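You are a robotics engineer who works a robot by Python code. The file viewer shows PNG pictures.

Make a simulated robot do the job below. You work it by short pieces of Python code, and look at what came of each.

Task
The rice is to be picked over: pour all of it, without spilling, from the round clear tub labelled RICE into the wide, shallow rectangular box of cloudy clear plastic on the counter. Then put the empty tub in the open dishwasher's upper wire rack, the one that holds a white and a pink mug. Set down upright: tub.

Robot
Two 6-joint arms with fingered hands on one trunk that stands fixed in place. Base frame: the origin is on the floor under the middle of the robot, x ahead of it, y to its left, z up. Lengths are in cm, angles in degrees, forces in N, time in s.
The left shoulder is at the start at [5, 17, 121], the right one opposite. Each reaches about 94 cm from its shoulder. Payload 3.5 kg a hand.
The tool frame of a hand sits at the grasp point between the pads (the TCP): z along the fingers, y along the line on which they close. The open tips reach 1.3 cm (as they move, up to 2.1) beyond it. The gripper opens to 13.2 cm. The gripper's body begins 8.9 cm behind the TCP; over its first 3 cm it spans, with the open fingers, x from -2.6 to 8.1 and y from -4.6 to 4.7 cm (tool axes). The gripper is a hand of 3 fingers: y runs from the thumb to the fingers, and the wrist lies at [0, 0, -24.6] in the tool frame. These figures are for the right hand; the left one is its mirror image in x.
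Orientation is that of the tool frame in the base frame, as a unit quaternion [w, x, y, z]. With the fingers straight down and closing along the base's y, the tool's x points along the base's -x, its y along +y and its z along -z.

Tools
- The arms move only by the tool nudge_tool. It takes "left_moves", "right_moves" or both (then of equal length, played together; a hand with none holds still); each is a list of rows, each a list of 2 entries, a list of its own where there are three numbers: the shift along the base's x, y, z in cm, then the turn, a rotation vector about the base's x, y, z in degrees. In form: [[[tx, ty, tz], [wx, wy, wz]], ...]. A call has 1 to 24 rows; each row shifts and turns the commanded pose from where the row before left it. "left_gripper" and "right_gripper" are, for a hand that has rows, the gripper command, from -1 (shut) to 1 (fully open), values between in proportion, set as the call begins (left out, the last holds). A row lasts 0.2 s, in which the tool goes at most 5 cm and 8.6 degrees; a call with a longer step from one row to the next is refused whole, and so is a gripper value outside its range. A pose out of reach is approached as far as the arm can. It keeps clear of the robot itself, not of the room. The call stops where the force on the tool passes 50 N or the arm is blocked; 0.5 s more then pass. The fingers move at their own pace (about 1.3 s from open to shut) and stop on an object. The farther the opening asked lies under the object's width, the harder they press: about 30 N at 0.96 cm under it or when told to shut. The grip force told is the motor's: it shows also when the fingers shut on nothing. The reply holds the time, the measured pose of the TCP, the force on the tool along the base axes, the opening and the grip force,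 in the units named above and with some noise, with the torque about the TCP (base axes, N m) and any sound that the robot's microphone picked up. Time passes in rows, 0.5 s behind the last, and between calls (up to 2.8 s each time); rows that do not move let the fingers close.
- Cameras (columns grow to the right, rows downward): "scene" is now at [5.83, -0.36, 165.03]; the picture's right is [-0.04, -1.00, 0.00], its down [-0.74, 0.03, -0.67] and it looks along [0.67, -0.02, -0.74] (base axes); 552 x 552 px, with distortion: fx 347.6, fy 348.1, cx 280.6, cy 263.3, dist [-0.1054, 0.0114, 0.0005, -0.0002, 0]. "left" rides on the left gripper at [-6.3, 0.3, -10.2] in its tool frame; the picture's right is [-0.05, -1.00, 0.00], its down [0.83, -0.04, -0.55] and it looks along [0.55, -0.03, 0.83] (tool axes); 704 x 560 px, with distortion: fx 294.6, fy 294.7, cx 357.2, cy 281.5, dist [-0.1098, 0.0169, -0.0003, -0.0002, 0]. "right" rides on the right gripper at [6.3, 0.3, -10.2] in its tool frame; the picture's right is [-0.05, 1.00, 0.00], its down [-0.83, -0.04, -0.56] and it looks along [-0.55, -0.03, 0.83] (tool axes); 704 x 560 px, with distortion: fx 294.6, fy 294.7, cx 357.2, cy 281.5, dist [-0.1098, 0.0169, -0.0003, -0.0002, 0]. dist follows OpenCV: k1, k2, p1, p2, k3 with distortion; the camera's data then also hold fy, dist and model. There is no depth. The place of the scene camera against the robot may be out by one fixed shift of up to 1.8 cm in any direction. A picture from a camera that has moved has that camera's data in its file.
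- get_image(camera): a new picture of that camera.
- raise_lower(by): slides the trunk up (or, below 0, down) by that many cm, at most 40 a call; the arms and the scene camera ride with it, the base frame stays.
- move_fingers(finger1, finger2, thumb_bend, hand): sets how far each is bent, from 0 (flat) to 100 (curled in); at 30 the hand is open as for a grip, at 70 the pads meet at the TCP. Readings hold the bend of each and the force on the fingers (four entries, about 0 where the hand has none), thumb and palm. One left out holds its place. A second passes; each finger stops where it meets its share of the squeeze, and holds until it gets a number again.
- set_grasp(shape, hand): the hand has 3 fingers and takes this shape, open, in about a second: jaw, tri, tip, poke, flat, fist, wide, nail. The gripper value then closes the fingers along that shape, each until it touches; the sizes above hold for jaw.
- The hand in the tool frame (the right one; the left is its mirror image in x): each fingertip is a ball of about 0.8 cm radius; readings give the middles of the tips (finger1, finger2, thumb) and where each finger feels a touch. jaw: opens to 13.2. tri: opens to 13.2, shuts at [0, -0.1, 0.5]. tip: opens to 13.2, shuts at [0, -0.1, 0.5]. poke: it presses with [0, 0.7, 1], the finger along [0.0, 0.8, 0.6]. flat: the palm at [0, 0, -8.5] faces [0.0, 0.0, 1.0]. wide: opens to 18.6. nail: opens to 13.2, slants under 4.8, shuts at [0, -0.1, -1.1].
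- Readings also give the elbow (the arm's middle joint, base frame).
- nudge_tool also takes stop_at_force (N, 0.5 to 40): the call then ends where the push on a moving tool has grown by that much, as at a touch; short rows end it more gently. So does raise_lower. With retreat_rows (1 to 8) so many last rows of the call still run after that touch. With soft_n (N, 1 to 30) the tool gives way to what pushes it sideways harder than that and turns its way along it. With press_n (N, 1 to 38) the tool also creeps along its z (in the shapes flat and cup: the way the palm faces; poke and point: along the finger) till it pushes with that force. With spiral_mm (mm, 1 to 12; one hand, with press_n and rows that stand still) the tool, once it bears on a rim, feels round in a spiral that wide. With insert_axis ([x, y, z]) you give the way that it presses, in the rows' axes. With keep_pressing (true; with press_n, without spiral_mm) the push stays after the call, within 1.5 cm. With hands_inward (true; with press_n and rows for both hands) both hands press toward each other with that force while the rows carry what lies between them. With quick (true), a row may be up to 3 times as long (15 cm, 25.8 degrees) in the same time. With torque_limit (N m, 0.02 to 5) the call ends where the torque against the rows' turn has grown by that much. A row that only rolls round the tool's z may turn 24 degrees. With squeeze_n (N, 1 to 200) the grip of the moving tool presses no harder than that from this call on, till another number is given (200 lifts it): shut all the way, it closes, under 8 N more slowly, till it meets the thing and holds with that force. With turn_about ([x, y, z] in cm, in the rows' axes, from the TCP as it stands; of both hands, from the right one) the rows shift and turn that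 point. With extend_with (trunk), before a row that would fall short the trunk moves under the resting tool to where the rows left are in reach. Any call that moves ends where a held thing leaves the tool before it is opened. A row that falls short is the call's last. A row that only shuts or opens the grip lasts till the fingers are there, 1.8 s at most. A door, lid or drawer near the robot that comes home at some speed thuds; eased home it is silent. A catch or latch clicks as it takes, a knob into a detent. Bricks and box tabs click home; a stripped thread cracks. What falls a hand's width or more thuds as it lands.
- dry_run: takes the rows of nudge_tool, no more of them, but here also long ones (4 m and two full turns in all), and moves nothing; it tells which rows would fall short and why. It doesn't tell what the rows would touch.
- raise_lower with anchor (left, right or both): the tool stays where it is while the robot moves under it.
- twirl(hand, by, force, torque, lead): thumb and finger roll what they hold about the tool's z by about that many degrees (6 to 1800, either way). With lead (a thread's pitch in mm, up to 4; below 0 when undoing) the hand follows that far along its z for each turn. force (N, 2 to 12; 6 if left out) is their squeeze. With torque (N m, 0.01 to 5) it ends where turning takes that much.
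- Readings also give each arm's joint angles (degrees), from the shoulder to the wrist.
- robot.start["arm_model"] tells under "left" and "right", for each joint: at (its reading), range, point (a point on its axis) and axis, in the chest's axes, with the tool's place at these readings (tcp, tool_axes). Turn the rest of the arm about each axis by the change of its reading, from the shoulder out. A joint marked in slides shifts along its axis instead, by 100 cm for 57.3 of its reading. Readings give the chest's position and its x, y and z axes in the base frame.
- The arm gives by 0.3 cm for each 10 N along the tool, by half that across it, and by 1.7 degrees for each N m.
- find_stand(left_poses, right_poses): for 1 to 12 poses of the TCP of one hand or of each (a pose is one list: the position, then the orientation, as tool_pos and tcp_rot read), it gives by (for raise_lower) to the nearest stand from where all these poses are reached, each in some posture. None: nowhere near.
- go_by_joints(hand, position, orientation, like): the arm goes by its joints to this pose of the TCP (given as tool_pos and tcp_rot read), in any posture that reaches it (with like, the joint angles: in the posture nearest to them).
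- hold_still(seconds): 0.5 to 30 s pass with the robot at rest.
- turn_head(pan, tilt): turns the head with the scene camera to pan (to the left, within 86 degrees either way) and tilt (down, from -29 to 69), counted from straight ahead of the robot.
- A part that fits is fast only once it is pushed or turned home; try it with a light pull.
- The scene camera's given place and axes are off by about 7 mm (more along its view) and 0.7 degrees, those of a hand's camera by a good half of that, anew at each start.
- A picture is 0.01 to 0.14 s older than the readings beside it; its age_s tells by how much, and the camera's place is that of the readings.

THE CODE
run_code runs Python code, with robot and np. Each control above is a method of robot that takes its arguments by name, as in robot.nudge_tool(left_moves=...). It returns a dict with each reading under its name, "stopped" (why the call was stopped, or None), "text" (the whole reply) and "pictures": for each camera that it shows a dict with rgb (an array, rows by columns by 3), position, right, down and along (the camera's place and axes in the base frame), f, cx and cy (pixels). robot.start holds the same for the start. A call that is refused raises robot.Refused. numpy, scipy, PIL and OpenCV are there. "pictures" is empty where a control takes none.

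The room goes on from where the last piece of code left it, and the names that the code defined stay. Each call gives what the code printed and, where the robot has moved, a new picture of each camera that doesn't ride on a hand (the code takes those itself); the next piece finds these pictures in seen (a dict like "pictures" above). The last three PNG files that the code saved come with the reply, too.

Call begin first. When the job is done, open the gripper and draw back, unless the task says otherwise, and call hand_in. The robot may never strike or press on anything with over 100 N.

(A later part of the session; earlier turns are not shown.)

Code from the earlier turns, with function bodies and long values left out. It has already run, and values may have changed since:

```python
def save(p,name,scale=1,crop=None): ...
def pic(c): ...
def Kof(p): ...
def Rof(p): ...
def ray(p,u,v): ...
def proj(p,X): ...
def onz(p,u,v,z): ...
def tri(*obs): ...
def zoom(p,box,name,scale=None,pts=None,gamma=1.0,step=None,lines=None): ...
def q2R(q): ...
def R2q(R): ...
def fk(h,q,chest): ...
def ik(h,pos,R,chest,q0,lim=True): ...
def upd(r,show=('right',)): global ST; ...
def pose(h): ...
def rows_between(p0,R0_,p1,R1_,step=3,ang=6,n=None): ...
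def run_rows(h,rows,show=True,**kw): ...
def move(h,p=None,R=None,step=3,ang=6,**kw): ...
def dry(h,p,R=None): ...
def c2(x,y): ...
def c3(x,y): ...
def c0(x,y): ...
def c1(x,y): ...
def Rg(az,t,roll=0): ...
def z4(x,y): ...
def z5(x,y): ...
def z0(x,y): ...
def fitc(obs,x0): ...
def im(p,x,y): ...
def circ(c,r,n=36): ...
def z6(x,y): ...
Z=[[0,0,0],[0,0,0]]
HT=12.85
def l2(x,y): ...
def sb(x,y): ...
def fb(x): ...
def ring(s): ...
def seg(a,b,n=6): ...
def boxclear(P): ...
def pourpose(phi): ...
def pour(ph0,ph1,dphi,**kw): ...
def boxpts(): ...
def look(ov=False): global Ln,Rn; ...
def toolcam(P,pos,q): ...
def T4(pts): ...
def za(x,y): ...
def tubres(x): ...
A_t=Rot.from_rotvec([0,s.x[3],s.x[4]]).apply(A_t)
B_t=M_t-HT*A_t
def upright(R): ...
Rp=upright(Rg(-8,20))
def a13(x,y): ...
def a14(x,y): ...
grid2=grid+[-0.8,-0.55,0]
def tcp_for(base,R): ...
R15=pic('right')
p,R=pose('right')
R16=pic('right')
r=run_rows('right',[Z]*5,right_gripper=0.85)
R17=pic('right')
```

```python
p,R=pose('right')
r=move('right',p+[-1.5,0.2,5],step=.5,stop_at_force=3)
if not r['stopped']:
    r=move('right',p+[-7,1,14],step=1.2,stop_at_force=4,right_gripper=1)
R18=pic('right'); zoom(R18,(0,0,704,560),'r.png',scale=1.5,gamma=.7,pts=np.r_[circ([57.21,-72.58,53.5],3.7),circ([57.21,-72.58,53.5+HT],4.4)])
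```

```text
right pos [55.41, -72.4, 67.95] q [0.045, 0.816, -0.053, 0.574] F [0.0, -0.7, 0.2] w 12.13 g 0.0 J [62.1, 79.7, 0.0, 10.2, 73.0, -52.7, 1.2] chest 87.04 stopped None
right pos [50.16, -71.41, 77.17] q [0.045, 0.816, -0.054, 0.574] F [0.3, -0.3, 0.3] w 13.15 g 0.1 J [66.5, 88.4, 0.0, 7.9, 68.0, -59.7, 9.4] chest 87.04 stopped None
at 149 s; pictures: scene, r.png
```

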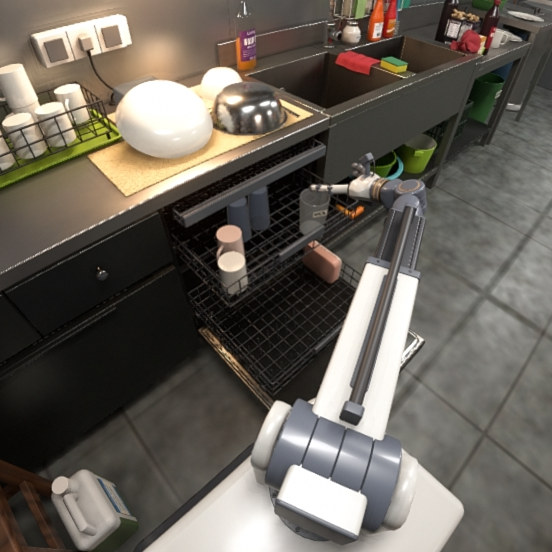

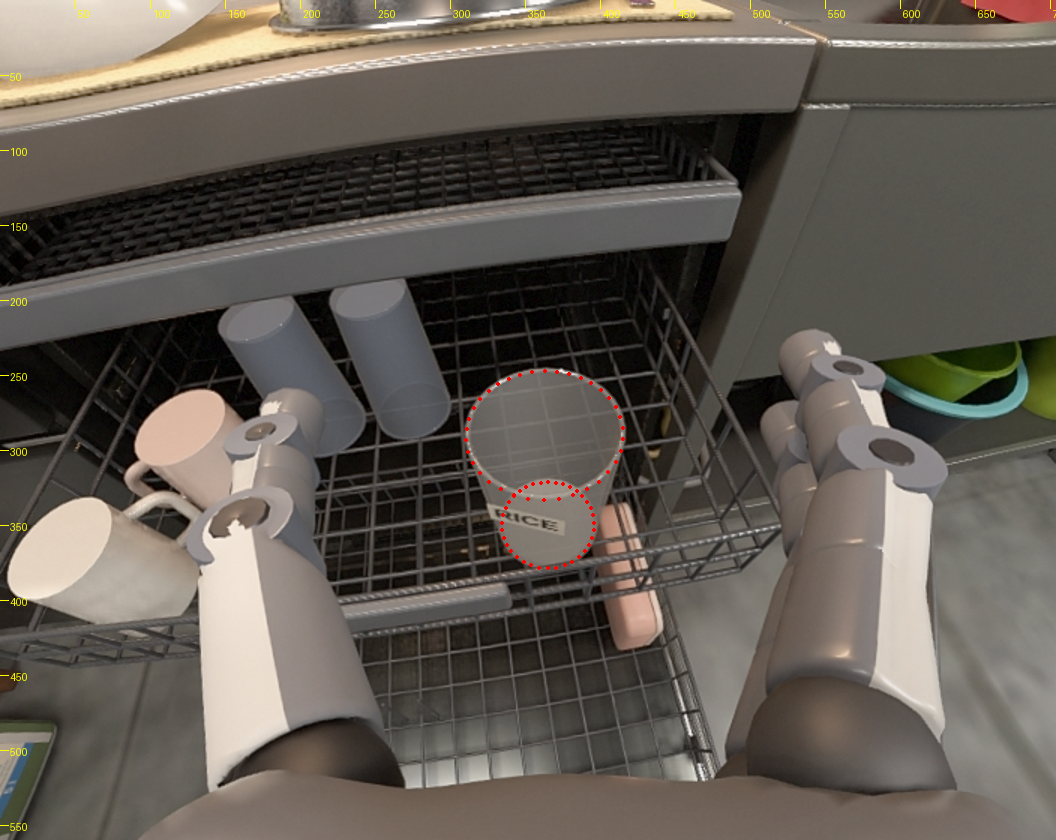

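```python
r=robot.raise_lower(by=16); upd(r,('left','right'))
robot.hold_still(seconds=3)
r=robot.turn_head(pan=-15,tilt=50); upd(r,())
Rf=pic('right'); Lf=pic('left'); Sf=pic('scene')
zoom(Rf,(100,200,600,540),'r.png',scale=2.2,gamma=.7)
zoom(Lf,(200,200,560,520),'l.png',scale=3,gamma=.8)
save(Sf,'s.png',2)
```

```text
left pos [71.93, 29.84, 132.2] q [0.515, 0.037, 0.856, -0.021] F [0.7, -0.3, -0.3] w 13.19 g 0.0 J [18.2, 130.8, 0.0, 11.9, 21.4, -72.0, 71.7] chest 102.67 stopped None
right pos [50.15, -71.49, 92.99] q [0.045, 0.816, -0.054, 0.574] F [-0.1, 0.1, -0.6] w 13.15 g 0.1 J [66.5, 88.6, 0.0, 7.8, 67.9, -59.8, 9.5] chest 102.67 stopped None
at 156 s; pictures: scene, r.png, l.png, s.png
```

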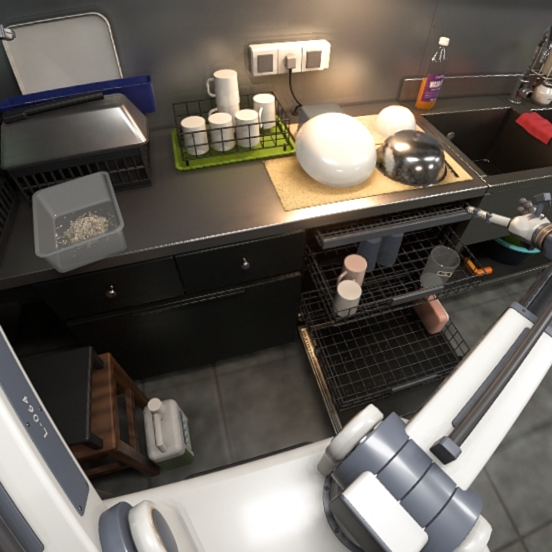

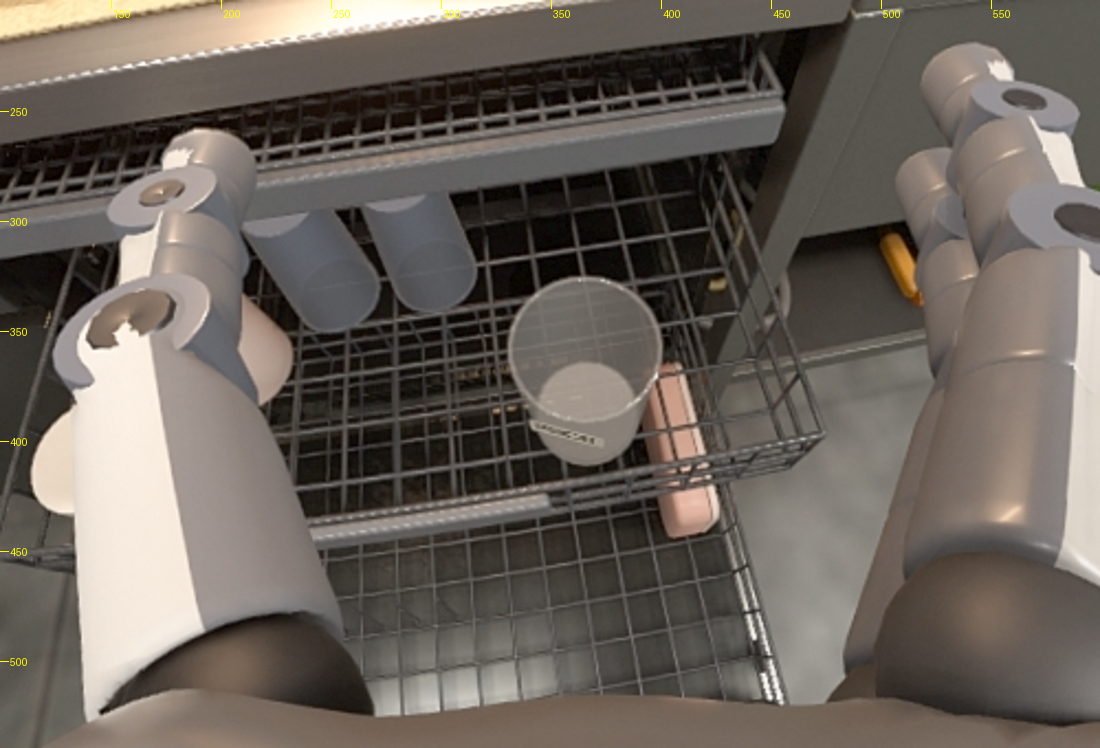

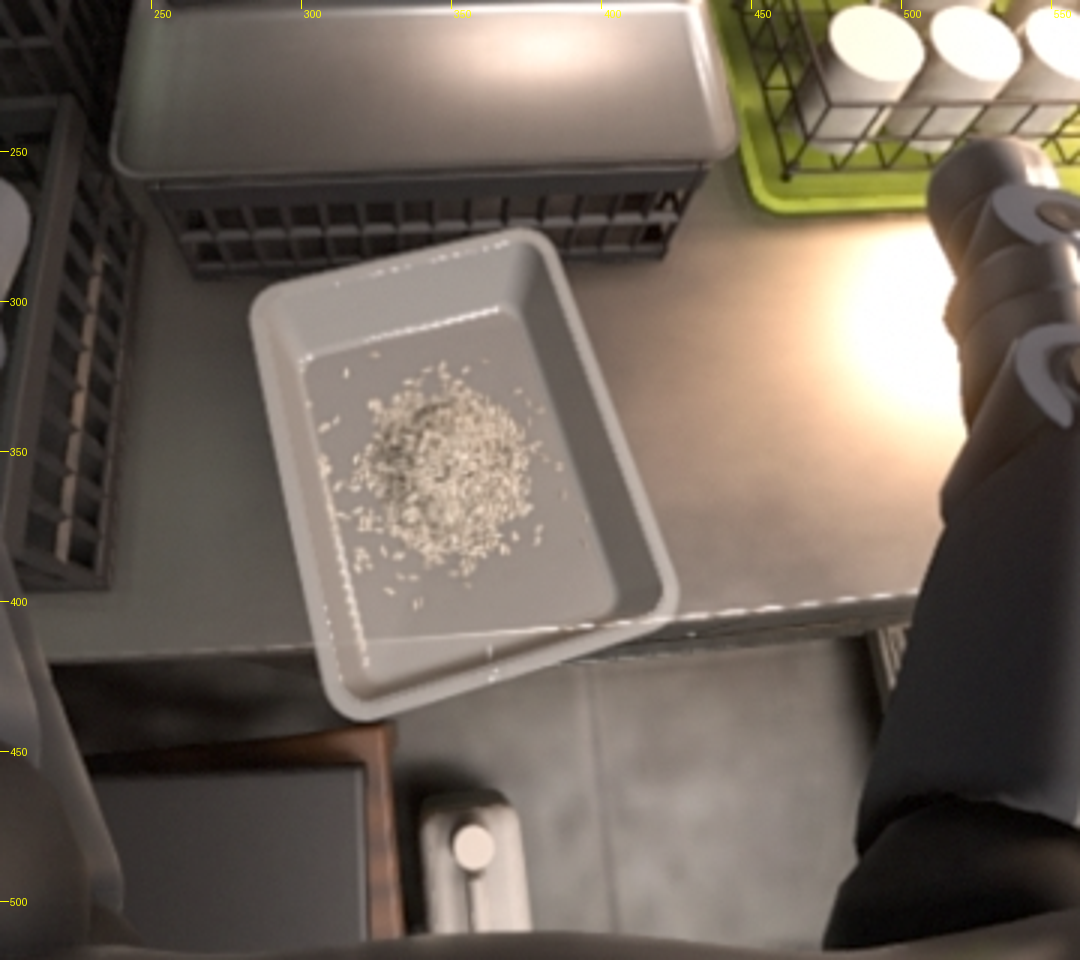

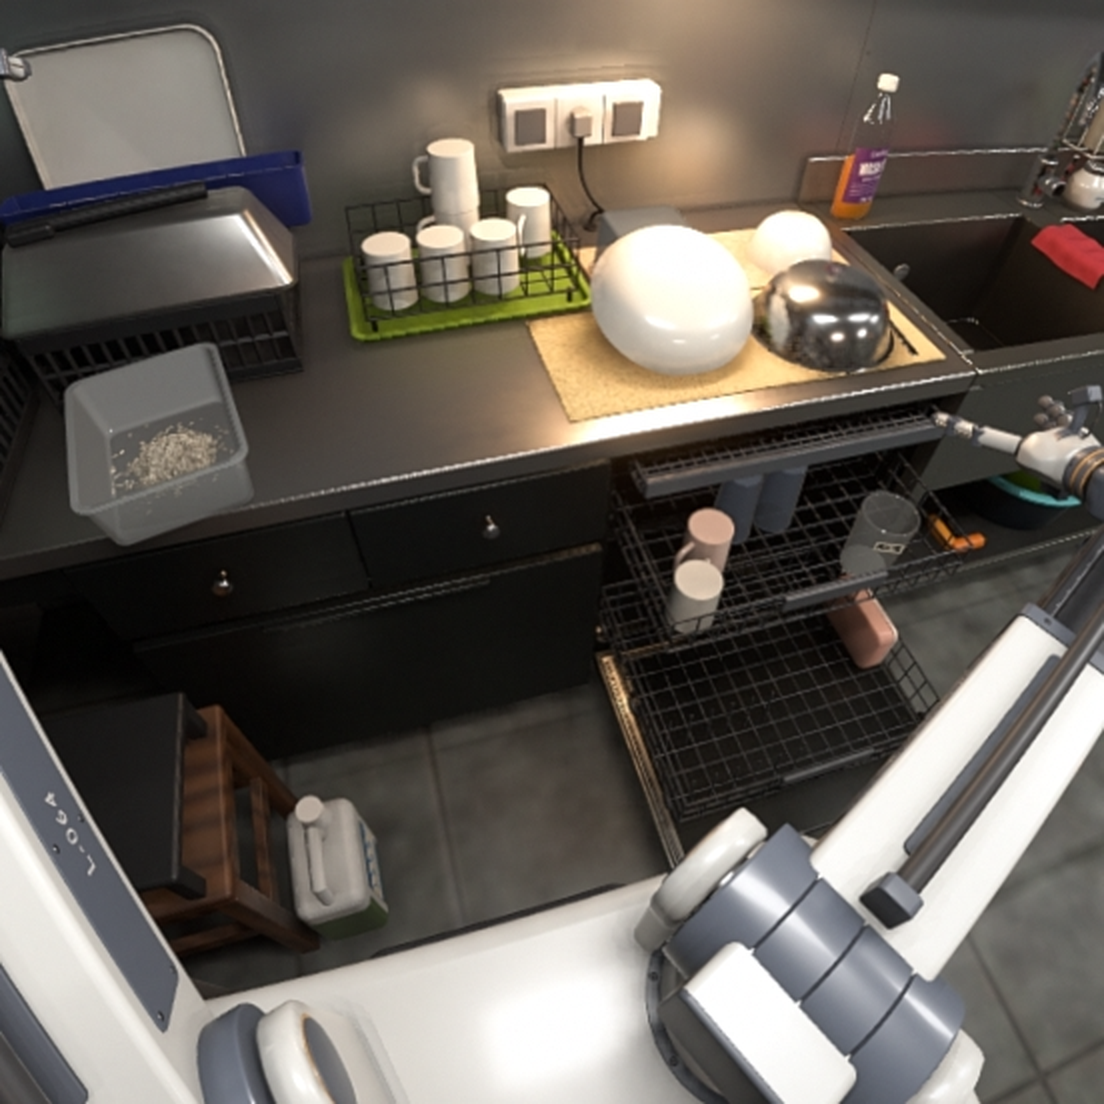

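Request:
hand_in()

```text
Handed in.
```

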